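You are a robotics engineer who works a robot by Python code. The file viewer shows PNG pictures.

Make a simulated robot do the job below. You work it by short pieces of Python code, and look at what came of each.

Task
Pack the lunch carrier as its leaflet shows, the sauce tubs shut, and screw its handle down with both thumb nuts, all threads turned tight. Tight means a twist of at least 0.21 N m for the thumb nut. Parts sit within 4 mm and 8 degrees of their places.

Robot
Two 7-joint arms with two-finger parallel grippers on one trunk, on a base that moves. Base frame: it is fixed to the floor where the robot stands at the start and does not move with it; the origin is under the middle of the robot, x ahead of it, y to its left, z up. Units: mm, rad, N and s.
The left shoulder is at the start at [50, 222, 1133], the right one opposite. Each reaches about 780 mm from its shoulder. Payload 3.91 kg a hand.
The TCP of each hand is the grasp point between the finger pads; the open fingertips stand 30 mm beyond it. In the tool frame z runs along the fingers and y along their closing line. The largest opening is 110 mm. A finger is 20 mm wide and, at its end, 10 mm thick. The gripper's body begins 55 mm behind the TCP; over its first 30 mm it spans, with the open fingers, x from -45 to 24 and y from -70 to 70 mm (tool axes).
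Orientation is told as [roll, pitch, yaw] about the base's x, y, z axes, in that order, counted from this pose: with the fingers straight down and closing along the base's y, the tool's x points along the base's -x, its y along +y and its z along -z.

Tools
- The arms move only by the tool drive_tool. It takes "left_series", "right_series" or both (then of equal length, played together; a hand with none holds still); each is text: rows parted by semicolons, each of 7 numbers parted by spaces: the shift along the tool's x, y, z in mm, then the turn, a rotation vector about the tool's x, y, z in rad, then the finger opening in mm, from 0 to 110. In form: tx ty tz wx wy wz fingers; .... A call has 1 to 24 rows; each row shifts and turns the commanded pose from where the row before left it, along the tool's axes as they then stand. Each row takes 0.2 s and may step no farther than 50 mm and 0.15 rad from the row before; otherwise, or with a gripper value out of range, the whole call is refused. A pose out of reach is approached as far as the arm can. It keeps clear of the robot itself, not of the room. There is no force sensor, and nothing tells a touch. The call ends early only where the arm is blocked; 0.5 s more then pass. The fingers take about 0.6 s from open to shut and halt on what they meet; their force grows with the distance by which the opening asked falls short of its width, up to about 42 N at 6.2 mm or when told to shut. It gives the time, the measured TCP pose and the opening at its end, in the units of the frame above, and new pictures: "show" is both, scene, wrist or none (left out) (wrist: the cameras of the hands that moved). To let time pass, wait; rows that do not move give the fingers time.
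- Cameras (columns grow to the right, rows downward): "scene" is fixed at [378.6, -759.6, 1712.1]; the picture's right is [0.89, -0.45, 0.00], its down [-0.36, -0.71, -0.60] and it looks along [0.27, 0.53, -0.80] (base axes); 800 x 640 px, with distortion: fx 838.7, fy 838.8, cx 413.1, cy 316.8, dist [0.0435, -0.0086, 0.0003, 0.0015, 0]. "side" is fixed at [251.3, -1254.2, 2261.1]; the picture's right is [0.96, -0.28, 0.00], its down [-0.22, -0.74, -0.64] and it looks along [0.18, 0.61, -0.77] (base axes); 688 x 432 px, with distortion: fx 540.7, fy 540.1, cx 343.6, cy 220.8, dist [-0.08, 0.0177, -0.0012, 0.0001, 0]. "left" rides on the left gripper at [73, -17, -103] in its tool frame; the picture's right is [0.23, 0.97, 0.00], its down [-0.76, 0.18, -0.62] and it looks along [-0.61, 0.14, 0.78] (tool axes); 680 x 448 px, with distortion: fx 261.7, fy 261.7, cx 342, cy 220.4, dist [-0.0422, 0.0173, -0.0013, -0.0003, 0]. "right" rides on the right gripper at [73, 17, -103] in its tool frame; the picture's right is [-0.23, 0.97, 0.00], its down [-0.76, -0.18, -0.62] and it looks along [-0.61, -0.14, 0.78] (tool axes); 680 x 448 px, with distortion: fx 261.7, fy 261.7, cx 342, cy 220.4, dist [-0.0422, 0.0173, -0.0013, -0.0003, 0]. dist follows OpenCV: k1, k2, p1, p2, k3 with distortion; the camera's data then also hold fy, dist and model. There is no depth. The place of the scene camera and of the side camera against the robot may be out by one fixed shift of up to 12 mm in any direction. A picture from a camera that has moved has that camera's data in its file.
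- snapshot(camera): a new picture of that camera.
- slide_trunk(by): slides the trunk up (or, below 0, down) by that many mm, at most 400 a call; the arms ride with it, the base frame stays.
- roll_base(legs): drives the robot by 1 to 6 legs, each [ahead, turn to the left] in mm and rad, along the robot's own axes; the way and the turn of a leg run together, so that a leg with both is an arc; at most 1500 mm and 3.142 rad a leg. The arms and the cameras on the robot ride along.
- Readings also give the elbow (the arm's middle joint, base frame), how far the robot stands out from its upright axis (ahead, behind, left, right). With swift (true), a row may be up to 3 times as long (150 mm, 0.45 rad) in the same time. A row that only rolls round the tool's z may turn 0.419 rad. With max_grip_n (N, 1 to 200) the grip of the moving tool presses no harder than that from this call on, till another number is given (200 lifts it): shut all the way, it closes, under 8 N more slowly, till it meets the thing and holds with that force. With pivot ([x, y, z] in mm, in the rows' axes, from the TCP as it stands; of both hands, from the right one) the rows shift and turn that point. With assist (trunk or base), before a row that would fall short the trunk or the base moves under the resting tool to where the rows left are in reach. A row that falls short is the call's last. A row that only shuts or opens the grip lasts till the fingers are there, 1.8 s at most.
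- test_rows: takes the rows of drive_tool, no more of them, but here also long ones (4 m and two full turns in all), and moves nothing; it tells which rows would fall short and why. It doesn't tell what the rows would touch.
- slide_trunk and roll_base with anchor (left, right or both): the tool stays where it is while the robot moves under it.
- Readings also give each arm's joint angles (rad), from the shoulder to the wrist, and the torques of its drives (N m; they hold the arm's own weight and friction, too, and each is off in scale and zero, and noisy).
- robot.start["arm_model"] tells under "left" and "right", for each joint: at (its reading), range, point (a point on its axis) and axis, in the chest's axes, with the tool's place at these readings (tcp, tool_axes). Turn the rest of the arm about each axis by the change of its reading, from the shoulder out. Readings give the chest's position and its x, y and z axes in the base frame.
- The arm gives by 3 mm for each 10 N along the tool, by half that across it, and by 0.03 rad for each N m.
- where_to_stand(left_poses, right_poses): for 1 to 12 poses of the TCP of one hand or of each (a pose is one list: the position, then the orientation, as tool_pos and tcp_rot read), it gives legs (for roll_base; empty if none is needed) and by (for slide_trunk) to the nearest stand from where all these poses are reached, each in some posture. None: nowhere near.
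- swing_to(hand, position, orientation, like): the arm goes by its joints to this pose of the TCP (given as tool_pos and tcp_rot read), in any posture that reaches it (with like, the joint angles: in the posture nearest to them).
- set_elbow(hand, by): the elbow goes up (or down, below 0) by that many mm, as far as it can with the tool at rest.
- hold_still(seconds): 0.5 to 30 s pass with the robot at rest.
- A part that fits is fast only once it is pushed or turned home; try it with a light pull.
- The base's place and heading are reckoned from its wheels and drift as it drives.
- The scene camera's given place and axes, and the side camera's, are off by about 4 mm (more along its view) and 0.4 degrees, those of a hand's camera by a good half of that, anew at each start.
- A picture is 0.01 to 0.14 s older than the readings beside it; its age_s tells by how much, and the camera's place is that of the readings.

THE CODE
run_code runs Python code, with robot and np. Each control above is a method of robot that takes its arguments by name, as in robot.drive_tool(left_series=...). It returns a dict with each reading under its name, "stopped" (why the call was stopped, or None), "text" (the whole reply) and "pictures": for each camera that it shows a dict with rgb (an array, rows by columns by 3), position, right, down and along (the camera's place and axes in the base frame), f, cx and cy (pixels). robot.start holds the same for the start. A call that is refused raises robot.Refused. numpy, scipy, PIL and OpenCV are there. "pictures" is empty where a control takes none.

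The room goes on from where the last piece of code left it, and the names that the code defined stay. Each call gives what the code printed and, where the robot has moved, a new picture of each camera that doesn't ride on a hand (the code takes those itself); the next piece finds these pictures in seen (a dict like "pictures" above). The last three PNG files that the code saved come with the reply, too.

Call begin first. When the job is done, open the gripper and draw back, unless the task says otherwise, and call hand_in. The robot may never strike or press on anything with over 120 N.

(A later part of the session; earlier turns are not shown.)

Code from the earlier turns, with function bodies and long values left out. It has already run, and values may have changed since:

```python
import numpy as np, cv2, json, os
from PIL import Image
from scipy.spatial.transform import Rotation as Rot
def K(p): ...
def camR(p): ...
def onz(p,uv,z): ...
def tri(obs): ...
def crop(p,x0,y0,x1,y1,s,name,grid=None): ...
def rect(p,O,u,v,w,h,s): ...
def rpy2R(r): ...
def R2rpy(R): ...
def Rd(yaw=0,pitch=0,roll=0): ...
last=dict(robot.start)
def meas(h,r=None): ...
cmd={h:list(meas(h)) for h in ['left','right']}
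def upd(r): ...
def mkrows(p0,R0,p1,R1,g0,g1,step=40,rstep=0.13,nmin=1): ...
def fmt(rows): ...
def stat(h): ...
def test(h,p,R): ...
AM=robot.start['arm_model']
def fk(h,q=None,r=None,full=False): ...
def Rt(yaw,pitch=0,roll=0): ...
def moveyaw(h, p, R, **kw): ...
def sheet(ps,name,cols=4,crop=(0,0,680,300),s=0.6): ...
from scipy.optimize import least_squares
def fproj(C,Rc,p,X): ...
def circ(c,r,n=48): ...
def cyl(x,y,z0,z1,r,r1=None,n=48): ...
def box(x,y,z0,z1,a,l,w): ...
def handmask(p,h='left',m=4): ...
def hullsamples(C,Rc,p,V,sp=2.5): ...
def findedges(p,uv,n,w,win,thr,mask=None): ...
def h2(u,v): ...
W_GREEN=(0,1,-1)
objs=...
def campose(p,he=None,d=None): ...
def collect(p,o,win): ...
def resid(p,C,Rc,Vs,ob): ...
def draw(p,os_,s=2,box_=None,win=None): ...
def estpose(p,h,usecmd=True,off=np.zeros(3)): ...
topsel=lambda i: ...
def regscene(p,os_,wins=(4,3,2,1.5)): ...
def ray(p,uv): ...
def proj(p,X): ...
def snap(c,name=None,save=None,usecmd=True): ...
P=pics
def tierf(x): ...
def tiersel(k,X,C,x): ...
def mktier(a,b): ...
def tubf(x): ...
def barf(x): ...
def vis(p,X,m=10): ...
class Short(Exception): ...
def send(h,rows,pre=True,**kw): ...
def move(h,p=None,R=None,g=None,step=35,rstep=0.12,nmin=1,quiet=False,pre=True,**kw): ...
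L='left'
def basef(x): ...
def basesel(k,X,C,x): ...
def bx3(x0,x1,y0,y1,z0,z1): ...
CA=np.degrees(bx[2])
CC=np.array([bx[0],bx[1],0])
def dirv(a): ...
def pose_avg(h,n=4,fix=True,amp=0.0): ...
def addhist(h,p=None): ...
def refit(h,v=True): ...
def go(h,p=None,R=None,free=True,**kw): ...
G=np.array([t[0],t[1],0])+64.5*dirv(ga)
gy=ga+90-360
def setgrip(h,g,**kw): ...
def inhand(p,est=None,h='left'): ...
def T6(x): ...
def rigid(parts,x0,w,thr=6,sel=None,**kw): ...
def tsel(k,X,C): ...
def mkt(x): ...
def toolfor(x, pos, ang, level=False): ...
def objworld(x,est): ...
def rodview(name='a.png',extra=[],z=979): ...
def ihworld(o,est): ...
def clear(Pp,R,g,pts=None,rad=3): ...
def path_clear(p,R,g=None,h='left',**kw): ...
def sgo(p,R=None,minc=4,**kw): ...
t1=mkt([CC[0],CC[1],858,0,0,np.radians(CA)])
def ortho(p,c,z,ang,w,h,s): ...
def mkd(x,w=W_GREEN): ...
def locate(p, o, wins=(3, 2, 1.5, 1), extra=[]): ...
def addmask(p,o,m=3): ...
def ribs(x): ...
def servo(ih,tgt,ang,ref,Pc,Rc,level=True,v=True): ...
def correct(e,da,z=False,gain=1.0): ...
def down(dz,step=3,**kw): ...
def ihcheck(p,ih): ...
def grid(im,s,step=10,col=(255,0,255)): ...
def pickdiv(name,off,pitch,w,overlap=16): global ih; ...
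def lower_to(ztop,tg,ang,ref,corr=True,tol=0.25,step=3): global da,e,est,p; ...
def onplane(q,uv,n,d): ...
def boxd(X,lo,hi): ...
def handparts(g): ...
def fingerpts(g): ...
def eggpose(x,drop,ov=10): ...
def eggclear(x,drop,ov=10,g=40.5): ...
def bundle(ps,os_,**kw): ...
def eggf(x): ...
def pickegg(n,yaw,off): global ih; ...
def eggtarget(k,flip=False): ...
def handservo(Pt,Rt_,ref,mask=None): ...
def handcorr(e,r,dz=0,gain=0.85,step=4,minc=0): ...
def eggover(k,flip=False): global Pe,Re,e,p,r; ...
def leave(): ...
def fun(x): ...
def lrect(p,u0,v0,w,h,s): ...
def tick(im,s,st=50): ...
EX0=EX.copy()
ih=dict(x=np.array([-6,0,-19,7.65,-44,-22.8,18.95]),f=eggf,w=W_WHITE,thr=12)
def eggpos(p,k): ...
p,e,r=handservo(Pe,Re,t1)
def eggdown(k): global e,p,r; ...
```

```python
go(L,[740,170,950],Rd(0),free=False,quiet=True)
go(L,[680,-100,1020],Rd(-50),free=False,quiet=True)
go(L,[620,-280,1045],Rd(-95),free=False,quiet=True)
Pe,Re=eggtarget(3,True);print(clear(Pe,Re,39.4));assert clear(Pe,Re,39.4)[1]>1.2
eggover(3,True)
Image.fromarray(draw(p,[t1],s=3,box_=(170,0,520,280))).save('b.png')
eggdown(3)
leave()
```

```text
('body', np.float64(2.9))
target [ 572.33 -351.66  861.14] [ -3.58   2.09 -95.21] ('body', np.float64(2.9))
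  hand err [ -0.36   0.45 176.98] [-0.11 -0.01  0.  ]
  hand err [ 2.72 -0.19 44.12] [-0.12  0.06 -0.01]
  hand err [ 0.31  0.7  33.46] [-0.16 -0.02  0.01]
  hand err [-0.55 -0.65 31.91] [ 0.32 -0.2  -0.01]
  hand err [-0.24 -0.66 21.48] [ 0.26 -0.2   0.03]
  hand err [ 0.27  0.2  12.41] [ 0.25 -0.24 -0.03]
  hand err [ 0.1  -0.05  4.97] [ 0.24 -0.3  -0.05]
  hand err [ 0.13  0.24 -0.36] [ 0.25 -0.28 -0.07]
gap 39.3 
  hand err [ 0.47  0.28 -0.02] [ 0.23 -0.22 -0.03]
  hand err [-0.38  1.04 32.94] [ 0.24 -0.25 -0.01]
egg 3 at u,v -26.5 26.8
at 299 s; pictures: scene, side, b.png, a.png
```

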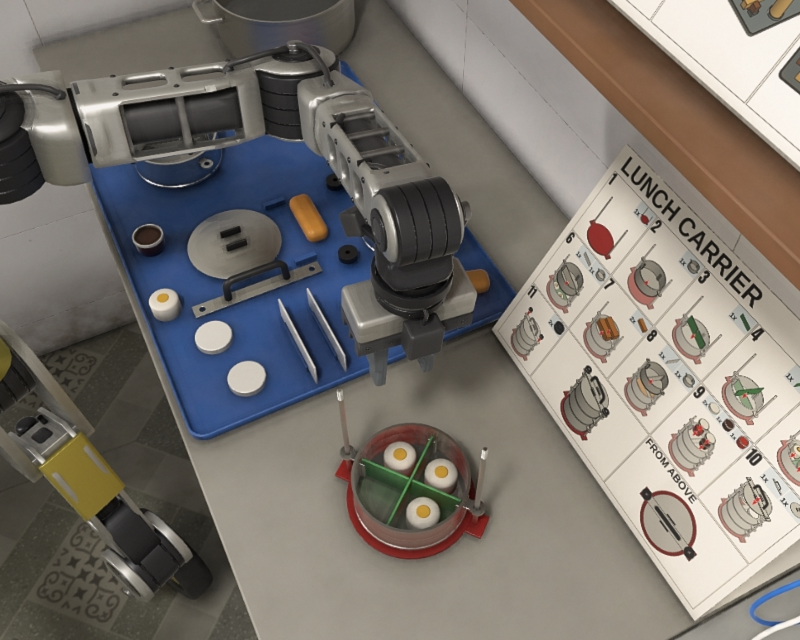

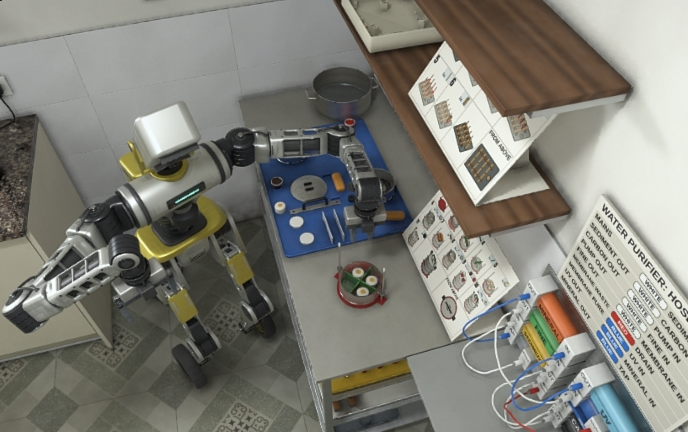

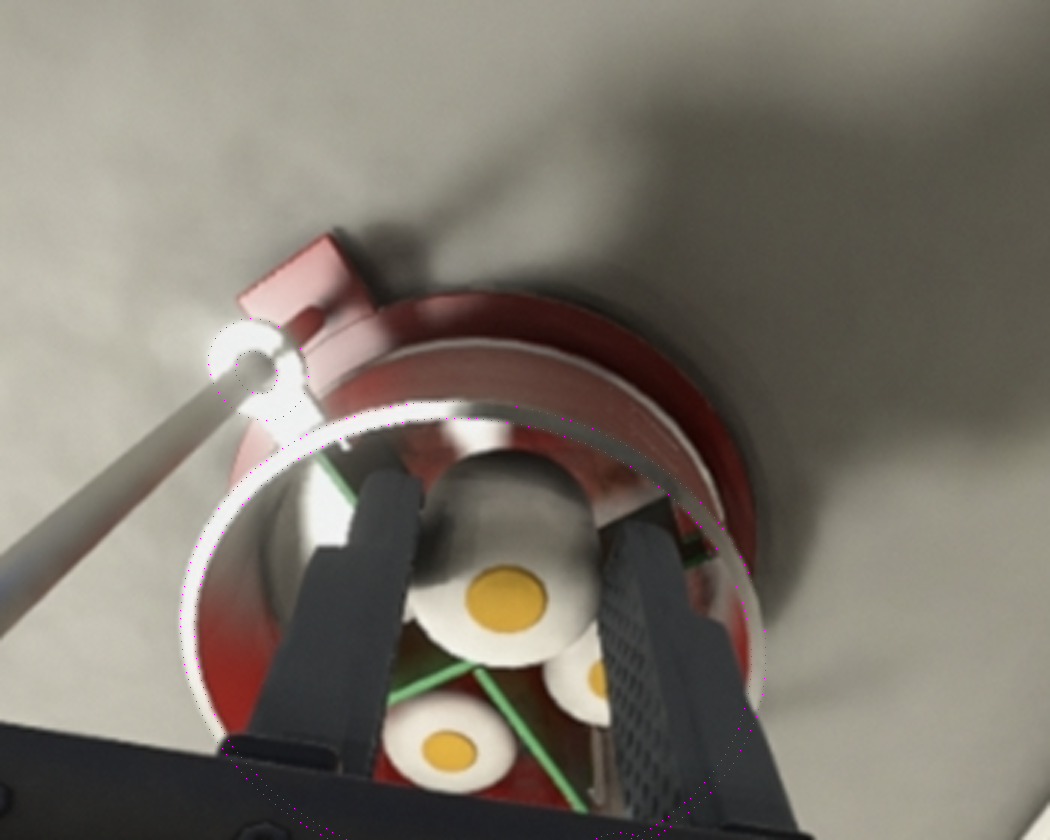

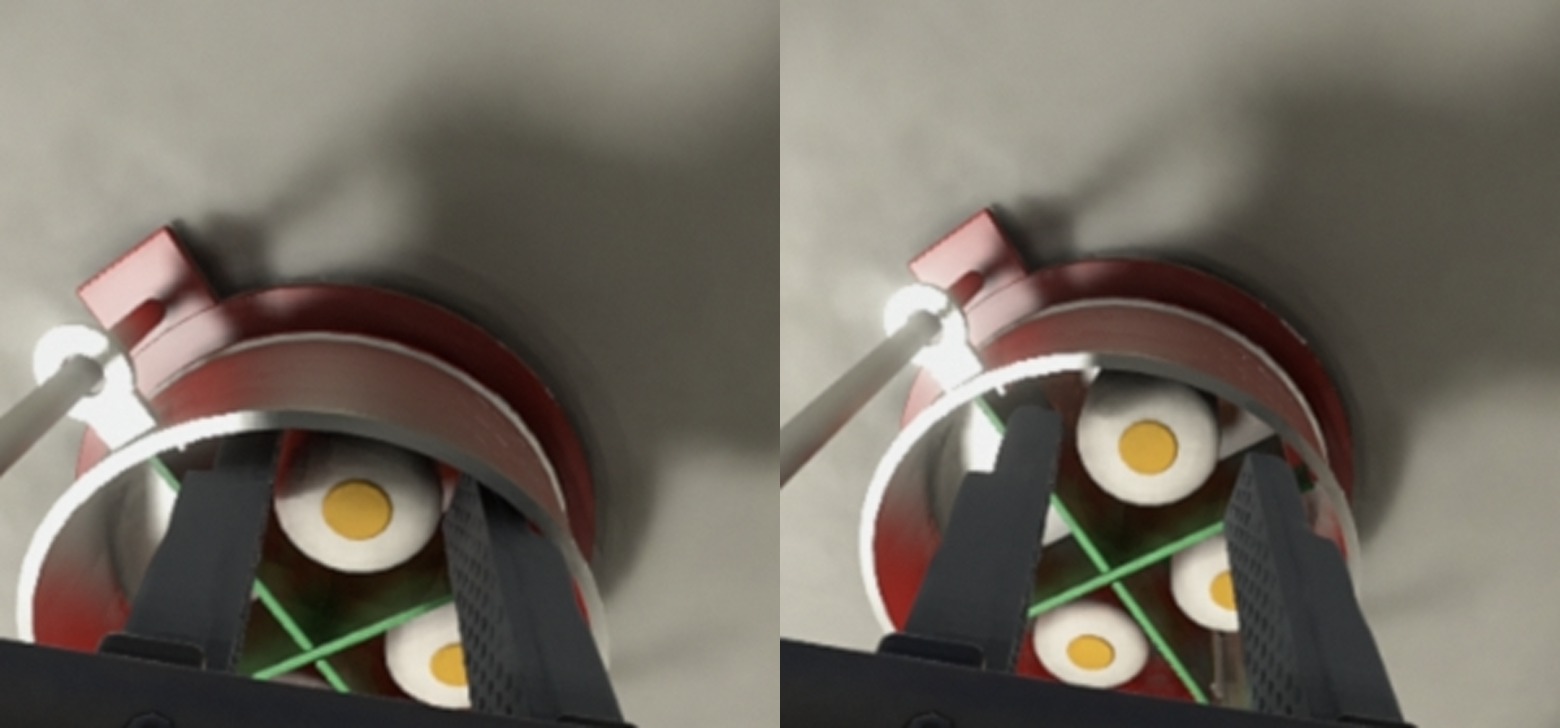

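```python
def ik(h,Pt,Rt_,r=None,n=12,seed=0,margin=0.04):
    rg=np.array(AM[h]['range']);lo=rg[:,0]+margin;hi=rg[:,1]-margin;rs=np.random.RandomState(seed);out=[]
    def fun(q):
        Pq,Rq=fk(h,q,r);return np.r_[Pq-Pt,200*Rot.from_matrix(Rq@Rt_.T).as_rotvec()]
    for i in range(n):
        q0=np.clip(np.array(last[h+'_joint angles'])+(rs.randn(7)*0.7 if i else 0),lo+.01,hi-.01)
        s=least_squares(fun,q0,bounds=(lo,hi),max_nfev=60);out.append((np.linalg.norm(s.fun),s.x))
    out.sort(key=lambda a:a[0]);return out
def stand(dz=0,ahead=0,turn=0):
    r=dict(last);C=np.array(r['chest axes']).T
    r['chest position']=np.array(r['chest position'])+[0,0,dz]+ahead*C[:,0]
    r['chest axes']=(Rot.from_euler('z',turn,degrees=True).as_matrix()@C).T;return r
for nm,Pt,R in [('e0',[397,-4.5,852],Rd(-90)),('e0up',[397,-4.5,876],Rd(-90)),('brown',[411.6,115,850],Rd(-60)),('brownup',[411.6,115,880],Rd(-60)),('T1',[550,314.5,859],Rd(132)),('T1b',[454,228,859],Rd(-48)),('cap2',[437,-78,836],Rd(-90))]:
    for dz,ah in [(0,0),(62,0),(30,-150)]:
        o_=ik(L,np.array(Pt,float),R,stand(dz,ah),n=4)[0];print(nm,dz,ah,round(o_[0],1),o_[1])
```

```text
e0 0 0 56.0 [ 0.75  2.11 -2.07  2.47  0.86 -0.47  0.14]
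e0 62 0 15.7 [ 1.11  1.88 -2.53  2.47  0.26 -0.75  0.7 ]
e0 30 -150 0.0 [ 0.52  1.63 -1.31  2.43  0.94 -1.05  0.56]
e0up 0 0 67.7 [ 0.27  2.15 -1.71  2.47  1.02 -0.21  0.1 ]
e0up 62 0 33.1 [ 1.21  2.09 -2.5   2.47  0.57 -0.71  0.29]
e0up 30 -150 3.1 [-0.45  1.9  -0.39  2.47  1.02 -0.82  0.7 ]
brown 0 0 0.0 [ 0.62  2.37 -2.37  2.47 -0.01 -0.28  1.15]
brown 62 0 0.0 [ 0.55  1.95 -2.42  2.32 -0.55 -0.49  1.88]
brown 30 -150 0.0 [ 0.07  1.99 -1.38  2.46  0.5  -0.51  1.3 ]
brownup 0 0 10.7 [-0.1   2.18 -2.04  2.47  1.89  0.51 -0.57]
brownup 62 0 0.0 [ 0.77  2.27 -2.48  2.4  -0.02 -0.35  1.15]
brownup 30 -150 12.3 [ 0.14  2.11 -1.4   2.47  0.79 -0.42  1.02]
T1 0 0 0.0 [ 0.18  1.89 -2.48  1.52  1.06  0.79 -2.49]
T1 62 0 0.0 [ 0.09  1.64 -2.49  1.41  1.34  0.86 -2.57]
T1 30 -150 0.0 [ 0.03  2.04 -1.83  1.74  0.58  0.37 -1.93]
T1b 0 0 0.0 [ 0.18  2.09 -2.37  2.07  1.4   0.52  0.08]
T1b 62 0 0.0 [ 0.15  1.82 -2.36  1.96  1.69  0.62 -0.06]
T1b 30 -150 0.0 [-0.2   2.12 -1.59  2.23  2.05  0.24 -0.19]
cap2 0 0 26.3 [-0.52  2.03 -0.67  2.47  0.72 -0.52  0.89]
cap2 62 0 0.0 [ 0.29  1.63 -1.45  2.42  0.55 -0.86  0.77]
cap2 30 -150 0.0 [ 0.74  1.41 -1.34  2.16  1.11 -1.16  0.41]
at 299 s; pictures: none, as the robot has not moved
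```

```python
go(L,[600,-150,1000],Rd(-30),g=56,quiet=True)
go(L,[560,-20,930],Rd(0,25),quiet=True);stat(L);print(last['left_elbow'])
Re0=Rd(0,35);ec=np.array([397.15,-4.5,824.]);PG=ec-22*Re0[:,2]
print(PG)
test(L,PG+[20,0,40],Re0)
test(L,PG,Re0)
```

```text
left t=303 pos [559.5 -19.1 929.3] rpy [-0.06 24.87 -0.23] gap 56.1 err [-0.45  0.88 -0.67] rerr [-0.05 -0.13 -0.2 ] q [ 1.15  2.15 -1.64  2.01  1.97 -1.35  0.87] 
[482.7, 182.9, 1234.9]
[409.77  -4.5  842.02]
every row is in reach
every row is in reach
at 303 s; pictures: scene, side
```

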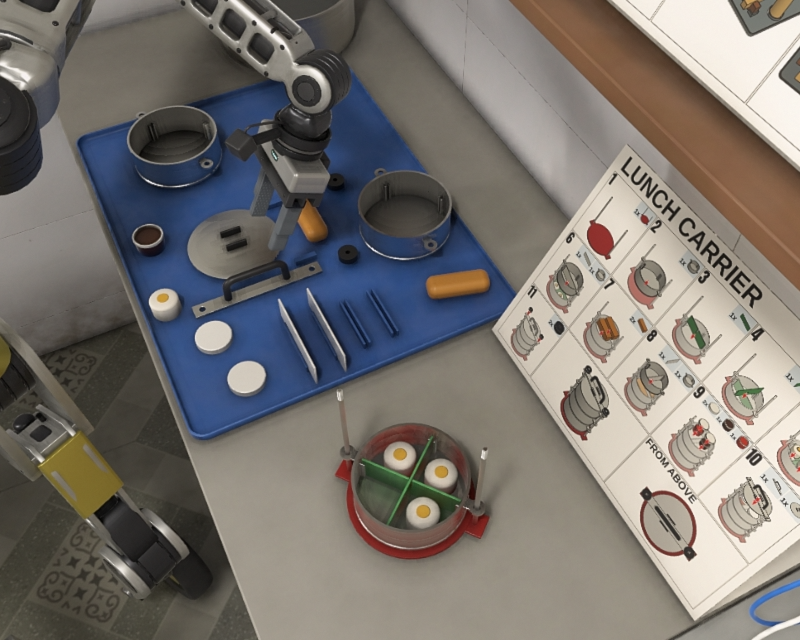

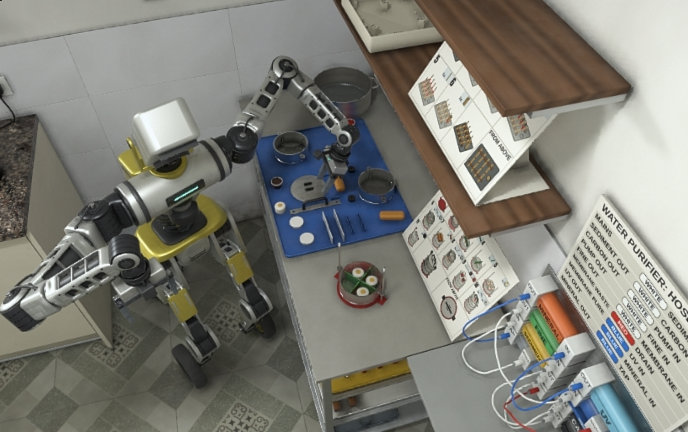

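```python
print('handle corners',tri([(P['t5'],h2(585,484)),(P['t6'],h2(905,860-600)),(P['s1'],h2(1100,115))]),tri([(P['t5'],h2(452,430)),(P['t6'],h2(806,990-600))]))
go(L,[500,-4.5,915],Re0,quiet=True)
go(L,PG+[12,0,32],Re0)
o=objs['e0'];o['fix']=[2,3,4,5,6];o['x'][2:]=[833.3,7.65,808,829.5,18.95];o.pop('rng',None)
p=snap(L);old=o['x'].copy();bundle([p],[o],wins=(4,2,1.5),poses=False);sh=(o['x']-old)[:2];print('shift',sh)
Image.fromarray(draw(p,[o,objs['bar']],s=2)).save('a.png')
```

```text
handle corners (array([556.58, -27.25, 837.43]), [1.1, 1.7, 1.1]) (array([480.6 , -27.25, 838.38]), [1.0, 1.0])
left t=305 pos [421.9  -3.  874.1] rpy [-0.29 35.01 -0.46] gap 56.1 err [0.13 1.5  0.08] rerr [-0.23  0.01 -0.29] q [ 1.07  2.18 -1.98  2.31  1.88 -1.04  0.93] 
n 111 median |r| 0.146 inl 0.97
shift [ 0.51 -0.89]
at 305 s; pictures: scene, side, a.png
```

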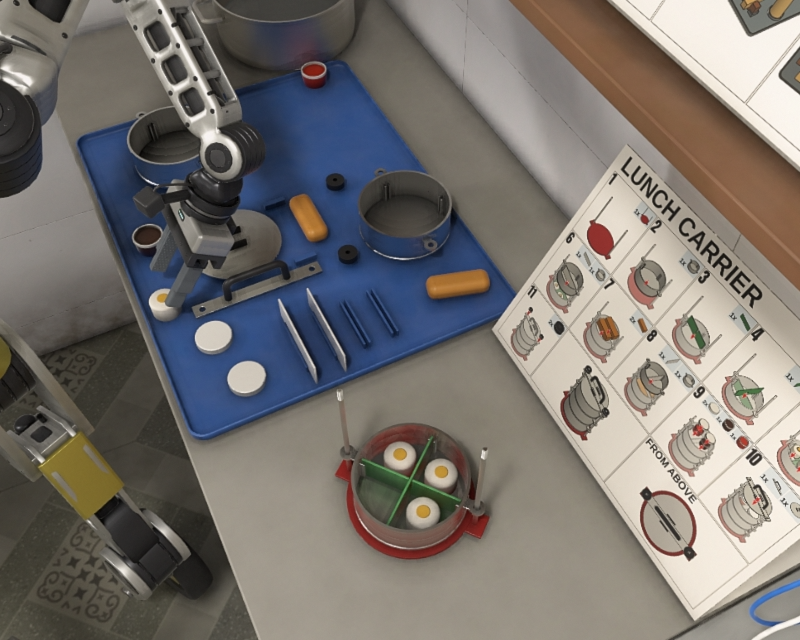

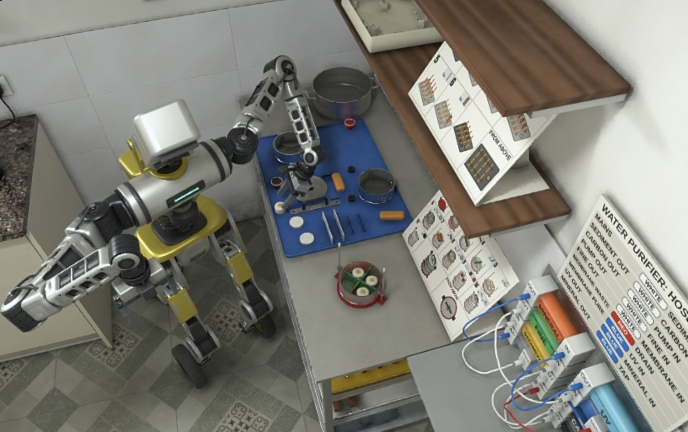

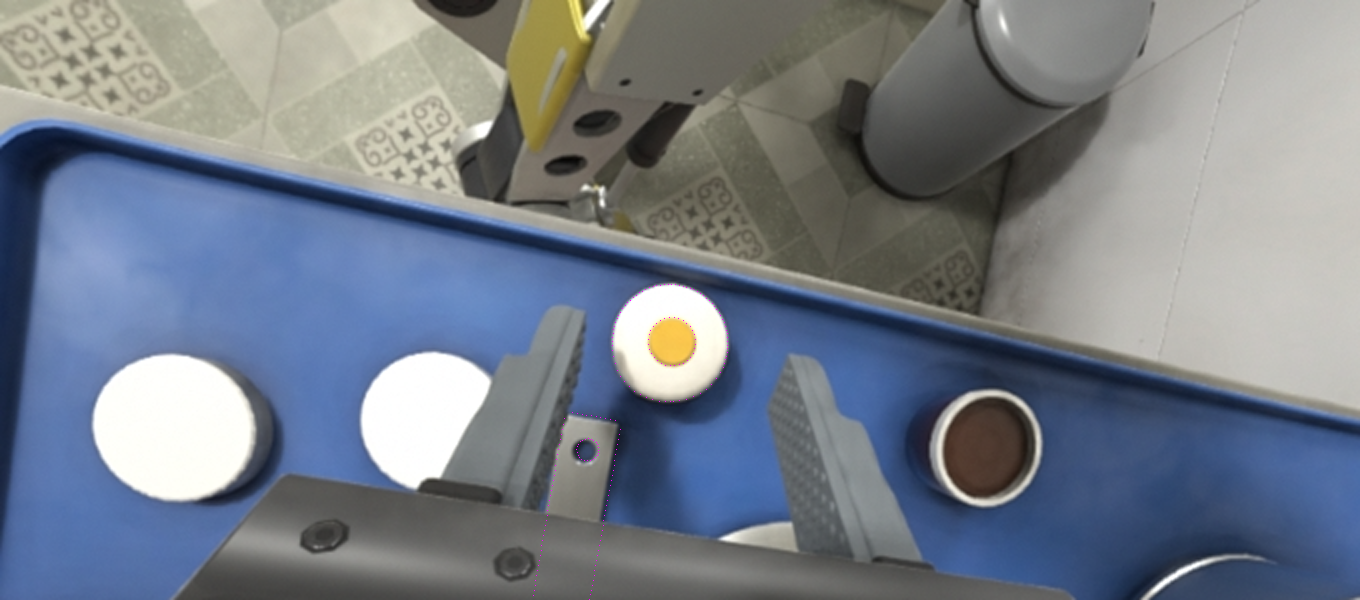

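```python
PG=PG+np.r_[sh,0]+(cmd[L][0]-p['est'][0])*[1,1,0]
go(L,PG,step=10,quiet=True)
p=snap(L);bundle([p],[o],wins=(3,1.5),poses=False);rel=Re0.T@(np.r_[o['x'][:2],824]-p['est'][0]);print(rel);assert abs(rel[0])<2.5 and abs(rel[1])<4
setgrip(L,0,max_grip_n=10)
go(L,PG+[6,0,25],free=False,step=10,quiet=True)
go(L,PG+[60,20,75],free=False,step=25,quiet=True)
p1=snap(L)
PD=np.array([662,190,PG[2]])
go(L,[620,100,PG[2]+75],free=False,quiet=True)
go(L,PD+[0,0,25],free=False,quiet=True)
p2=snap(L)
go(L,PD+[0,0,0.3],free=False,step=5)
setgrip(L,56)
go(L,PD+[10,0,45],step=15,quiet=True)
p3=snap(L)
o['x'][:2]=(PD+22*Re0[:,2])[:2];bundle([p3],[o],wins=(5,3,1.5),poses=False);print(o['x'])
sheet([p1,p2,p3],'a.png',cols=3,crop=(240,80,440,280),s=3)
```

```text
n 125 median |r| 0.215 inl 0.9
[ 1.51  1.33 21.53]
gap 36.3 
left t=314 pos [662.5 190.9 842. ] rpy [-0.   34.89 -0.11] gap 36.2 err [ 0.5   0.9  -0.32] rerr [ 0.   -0.1  -0.09] q [ 1.42  1.8  -2.53  0.81  2.4  -1.49 -0.17] 
gap 56.0 
n 82 median |r| 0.162 inl 0.89
[649.15 191.25 833.3    7.65 808.   829.5   18.95]
at 316 s; pictures: scene, side, a.png
```

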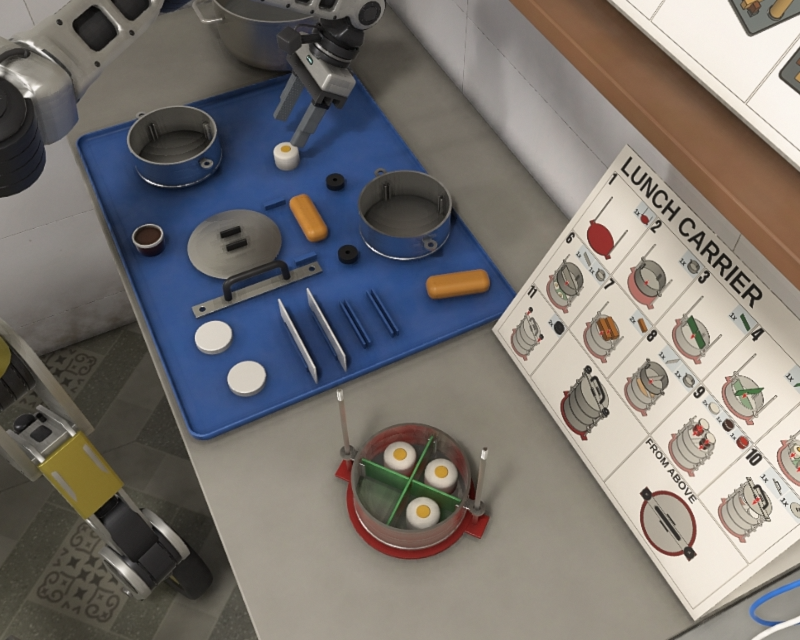

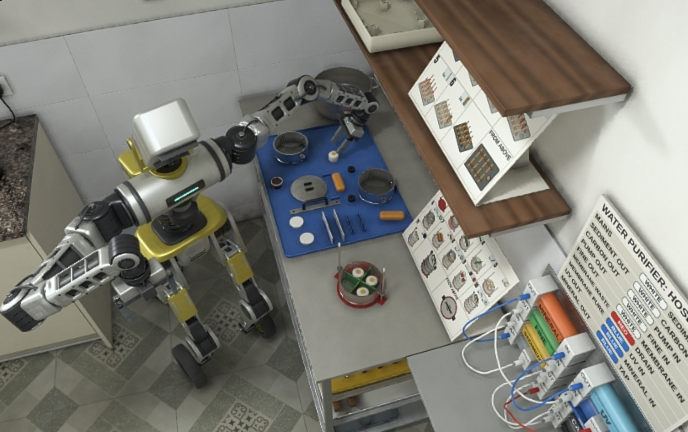

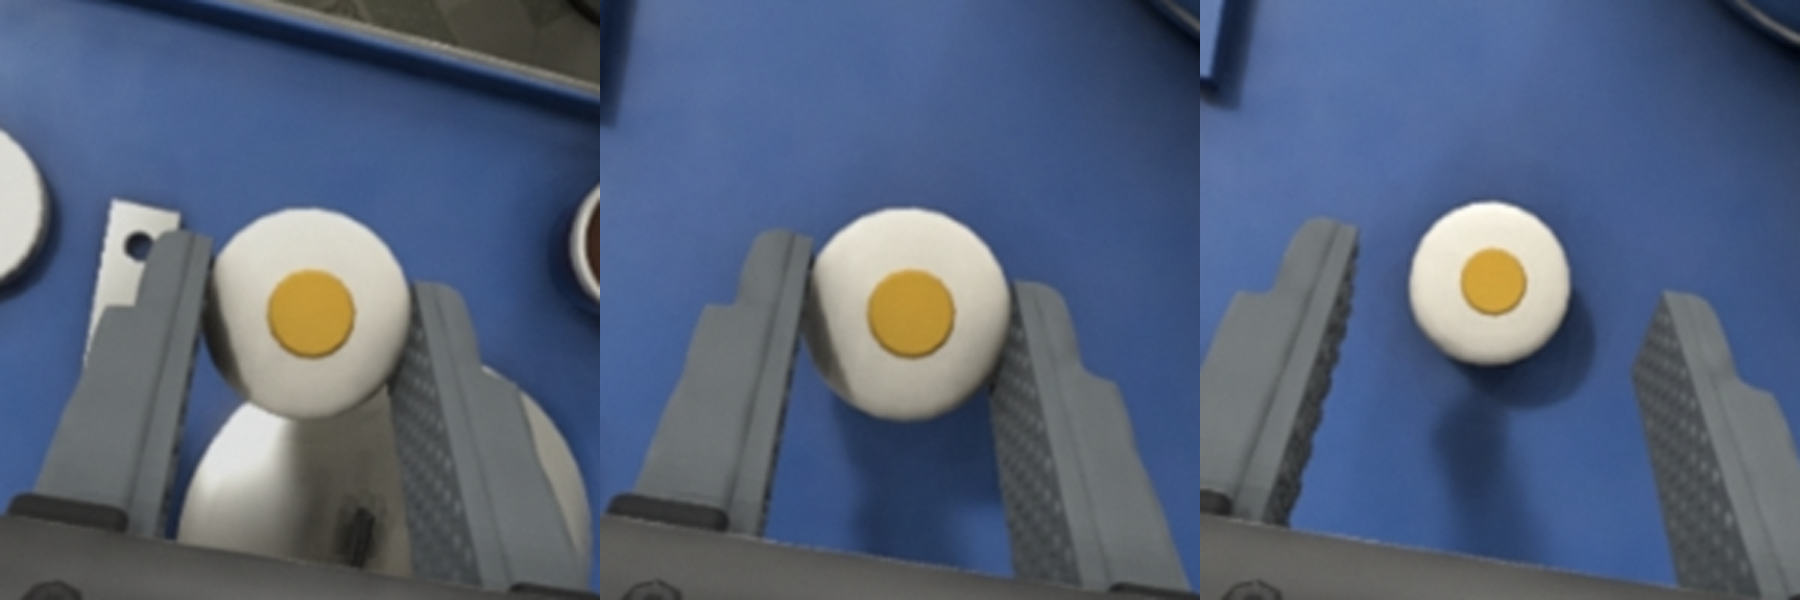

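```python
go(L,[655,190,900],Rd(-20),quiet=True)
pickegg('e0',-20,6.5);stat(L)
go(L,[670,120,940],Rd(-50),free=False,quiet=True)
go(L,[660,-100,1020],Rd(-120),free=False,quiet=True)
go(L,[590,-280,1045],Rd(-185),free=False,quiet=True)
Pe,Re=eggtarget(2);assert clear(Pe,Re,39.4)[1]>1.2
eggover(2)
eggdown(2)
leave()
```

```text
n 115 median |r| 0.181 inl 0.99
shift [-0.61 -0.86]
n 138 median |r| 0.177 inl 0.92
egg in tool [ 7.19 -0.19  0.17]
gap 36.2 
n 96 median |r| 0.173 inl 1.0
in hand [ -7.42   0.1  -19.  ] gap 36.2
left t=323 pos [655.5 188.8 883.4] rpy [  0.11  -0.06 -20.23] gap 36.2 err [0.86 0.81 1.1 ] rerr [ 0.09 -0.1  -0.22] q [ 1.22  2.39 -1.95  1.61  1.85 -0.95 -0.12] 
target [ 524.37 -389.33  861.14] [ -3.58  -2.09 171.51] ('body', np.float64(3.0))
  hand err [  1.41   0.06 178.33] [-0.13 -0.04  0.07]
  hand err [-0.43 -2.76 44.23] [-0.02 -0.   -0.02]
  hand err [-0.03 -0.15 33.76] [-0.12 -0.02  0.04]
  hand err [-0.9   0.3  22.19] [-0.02 -0.02 -0.03]
  hand err [-0.17 -0.13 10.95] [-0.04  0.01 -0.07]
  hand err [-0.1  -0.17  5.37] [-0.13  0.01 -0.02]
  hand err [0.2  0.34 0.26] [-0.09 -0.01 -0.04]
gap 39.3 
  hand err [-0.03  0.23 -0.46] [-0.15 -0.02  0.02]
  hand err [-0.58  0.97 34.27] [-0.11 -0.08  0.01]
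egg 2 at u,v -25.5 -25.0
at 343 s; pictures: scene, side, c.png, a.png
```

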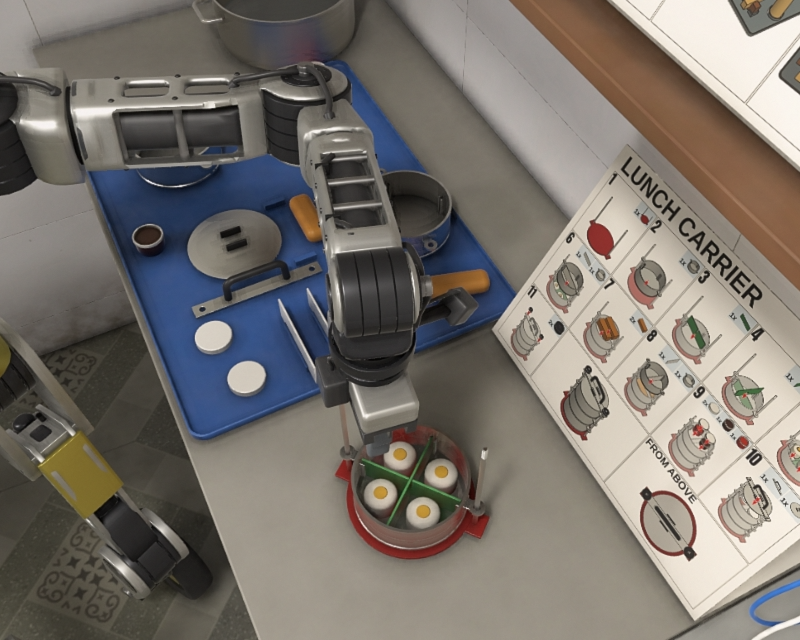

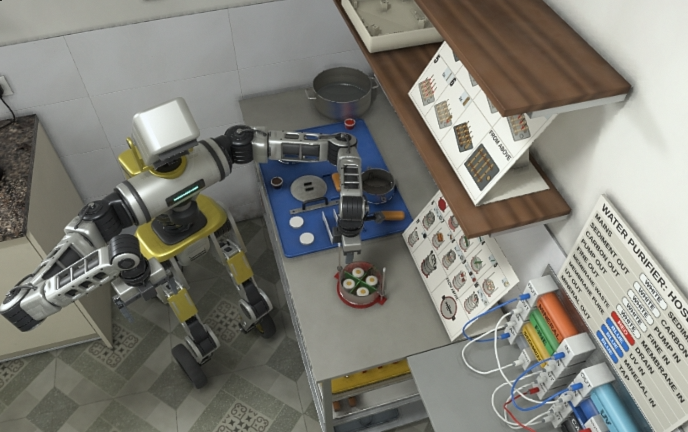

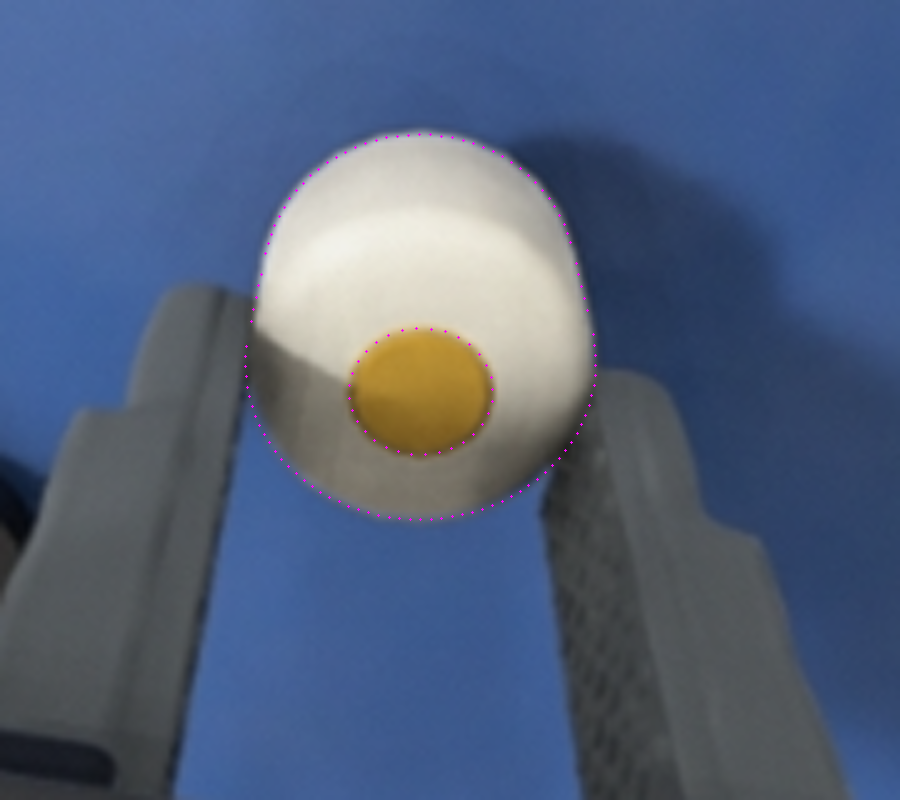

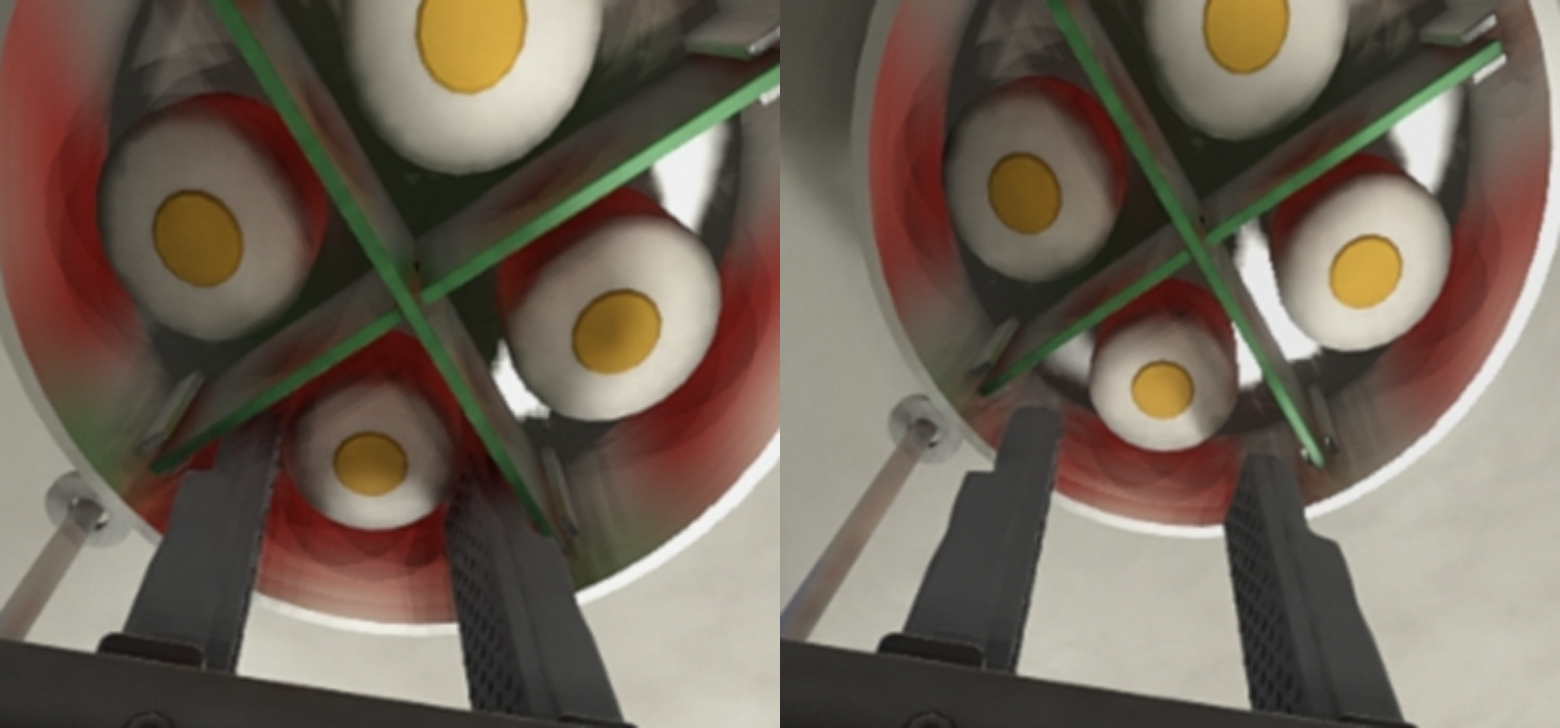

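```python
sgo(CC+[0,0,1020],Rd(CA-135),g=60,quiet=True)
vs=[]
for yaw,z in [(CA-135,915),(CA-45,915),(CA+45,925),(CA+100,915)]:
    if yaw==CA+45: sgo(CC+[0,0,930],Rd(CA-30),quiet=True);sgo(CC+[0,0,930],Rd(CA+30),quiet=True)
    sgo(CC+[0,0,z],Rd(yaw),g=80,quiet=True);vs.append(snap(L))
a=np.degrees(t1['x'][5])
eg=[dict(x=np.r_[t1['x'][:2]+26*(su*dirv(a)+sv*dirv(a+90))[:2],840.5,7.65],f=lambda x:[circ(x[:3],x[3],32)],w=(0,0,-1),thr=12) for su,sv in[(1,1),(1,-1),(-1,-1),(-1,1)]]
def topline(x):
    return [bx3(-60.4,60.4,-1.5,1.5,0,0)[::2]@T6(x).T+x[:3]]
dd=[dict(x=np.r_[t1['x'][:2],847.5,0,0,t1['x'][5]+k*np.pi/2],f=topline,w=W_GREEN,thr=6,fix=[3]) for k in(0,1)]
bs_=dict(objs['base']);bs_['x']=bs_['x'].copy();bs_['fix']=[4,5,6,7,8,9]
bs_['sel']=lambda k,X,C,x: basesel(k,X,C,x)&((X[:,2]>865) if k>1 else True)&(((X[:,:2]-x[:2])@(C[:2]-x[:2])>0) if k==0 else True)
bundle(vs,[t1,bs_]+eg+dd,wins=(3,2,1.5))
print('tier',t1['x'][:3]-CC,np.degrees(t1['x'][5])-CA,'base',bs_['x'][:4]-[*CC[:2],np.radians(CA),0])
a=np.degrees(t1['x'][5])
for o_ in eg+dd:
    d=np.r_[o_['x'][:2]-t1['x'][:2],0];print(round(d@dirv(a),1),round(d@dirv(a+90),1),round(o_['x'][2],1),np.degrees(o_['x'][4:]))
sheet([draw(p,[t1]+eg+dd,s=3,box_=(200,0,500,280)) for p in vs[:2]],'a.png',cols=2,s=1)
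```

```text
n 3918 median |r| 0.152 inl 0.91
tier [  0.4   -0.87 858.48] -0.05207948293134024 base [  0.55  -0.26   0.   806.27]
25.7 26.4 840.6 []
26.7 -25.5 840.5 []
-25.5 -25.3 840.6 []
-26.1 26.7 840.6 []
-0.2 -0.2 848.1 [  0.08 -51.83]
-0.5 1.6 848.4 [ 0.12 37.97]
at 354 s; pictures: scene, side, a.png
```

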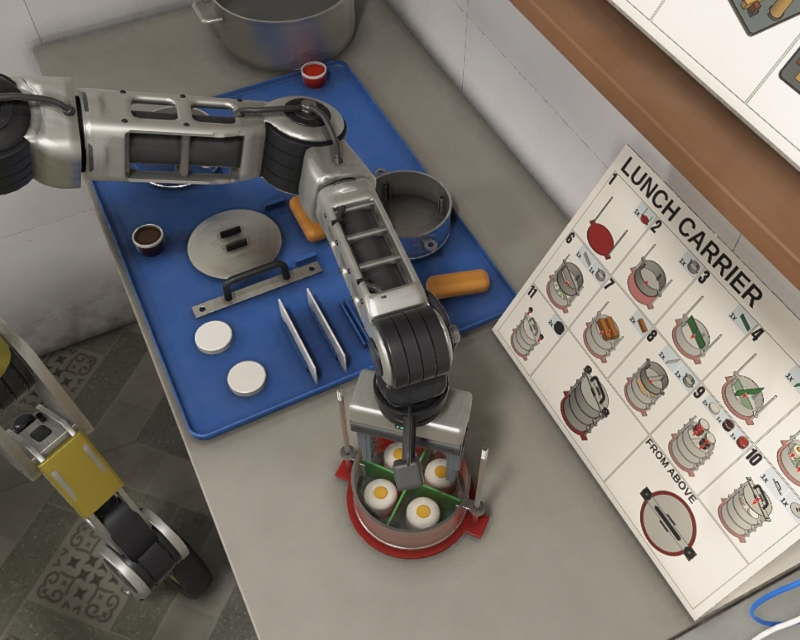

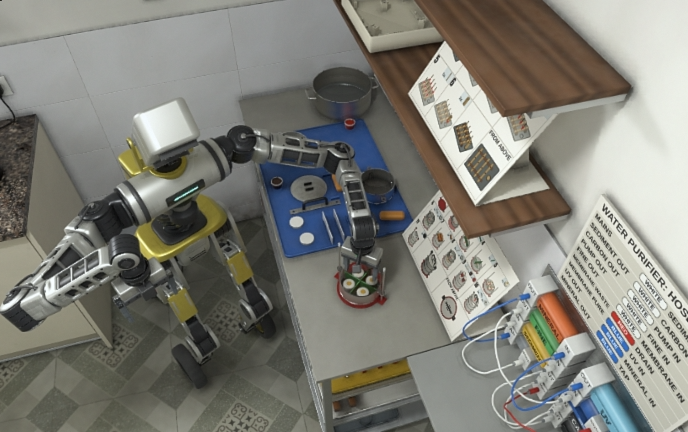

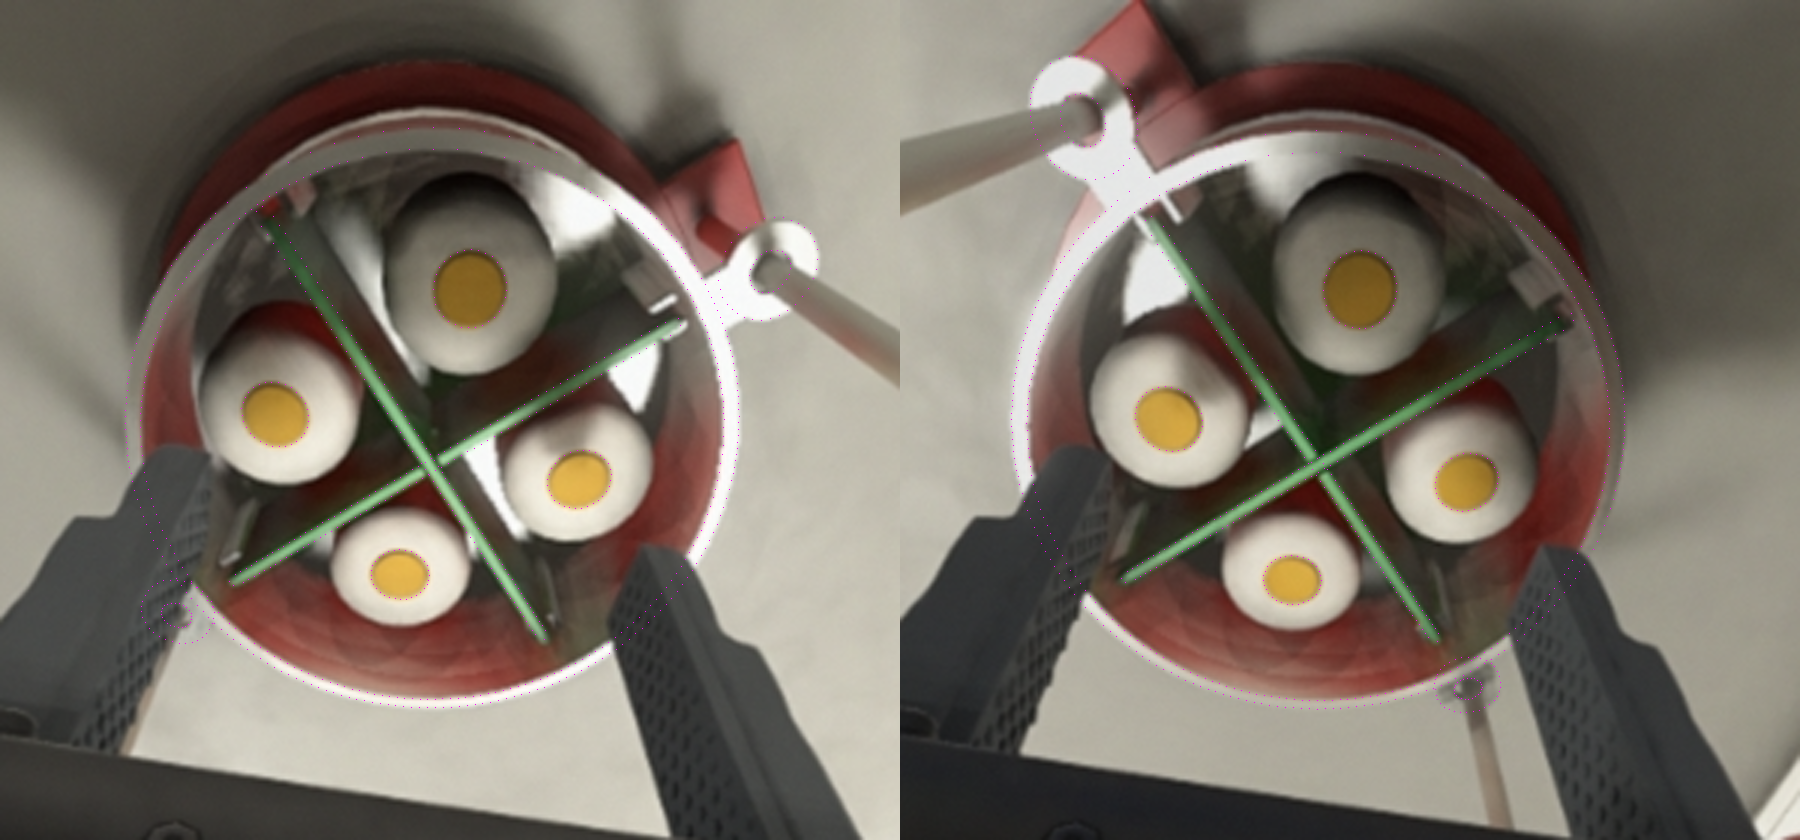

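```python
T1c=t1['x'].copy()
def picktier(n,side=112,gyoff=-360):
    global ih,G,gy
    o=objs[n];o['fix']=[3,4,5,6,7,8];o.pop('rng',None)
    t=o['x'];ga=np.degrees(t[2])+side
    G=np.array([t[0],t[1],0])+64*dirv(ga);gy=ga+90+gyoff
    go(L,[G[0],G[1],910],Rd(gy),g=26,quiet=True)
    for z in (890,859):
        go(L,[G[0],G[1],z],Rd(gy),step=15,quiet=True)
        p=snap(L);old=o['x'].copy();bundle([p],[o],wins=(4,2,1.5),poses=False);print((o['x']-old)[:3])
        Image.fromarray(draw(p,[o])).save('c.png')
        assert np.abs(o['x']-old).max()<2
    setgrip(L,0,max_grip_n=200)
    go(L,[G[0],G[1],925],free=False,step=15,quiet=True)
    return snap(L)
sgo(CC+[0,0,1025],Rd(CA+60),g=26,quiet=True)
go(L,[660,-150,1000],Rd(-60),quiet=True)
i0=picktier('T3')
Image.fromarray(cv2.resize(i0['rgb'][:300],None,fx=2,fy=2)).save('a.png')
```

```text
n 157 median |r| 0.125 inl 0.89
[-0.19 -0.32 -0.  ]
n 150 median |r| 0.237 inl 0.85
[ 0.39  0.45 -0.  ]
gap 3.8
at 364 s; pictures: scene, side, c.png, a.png
```

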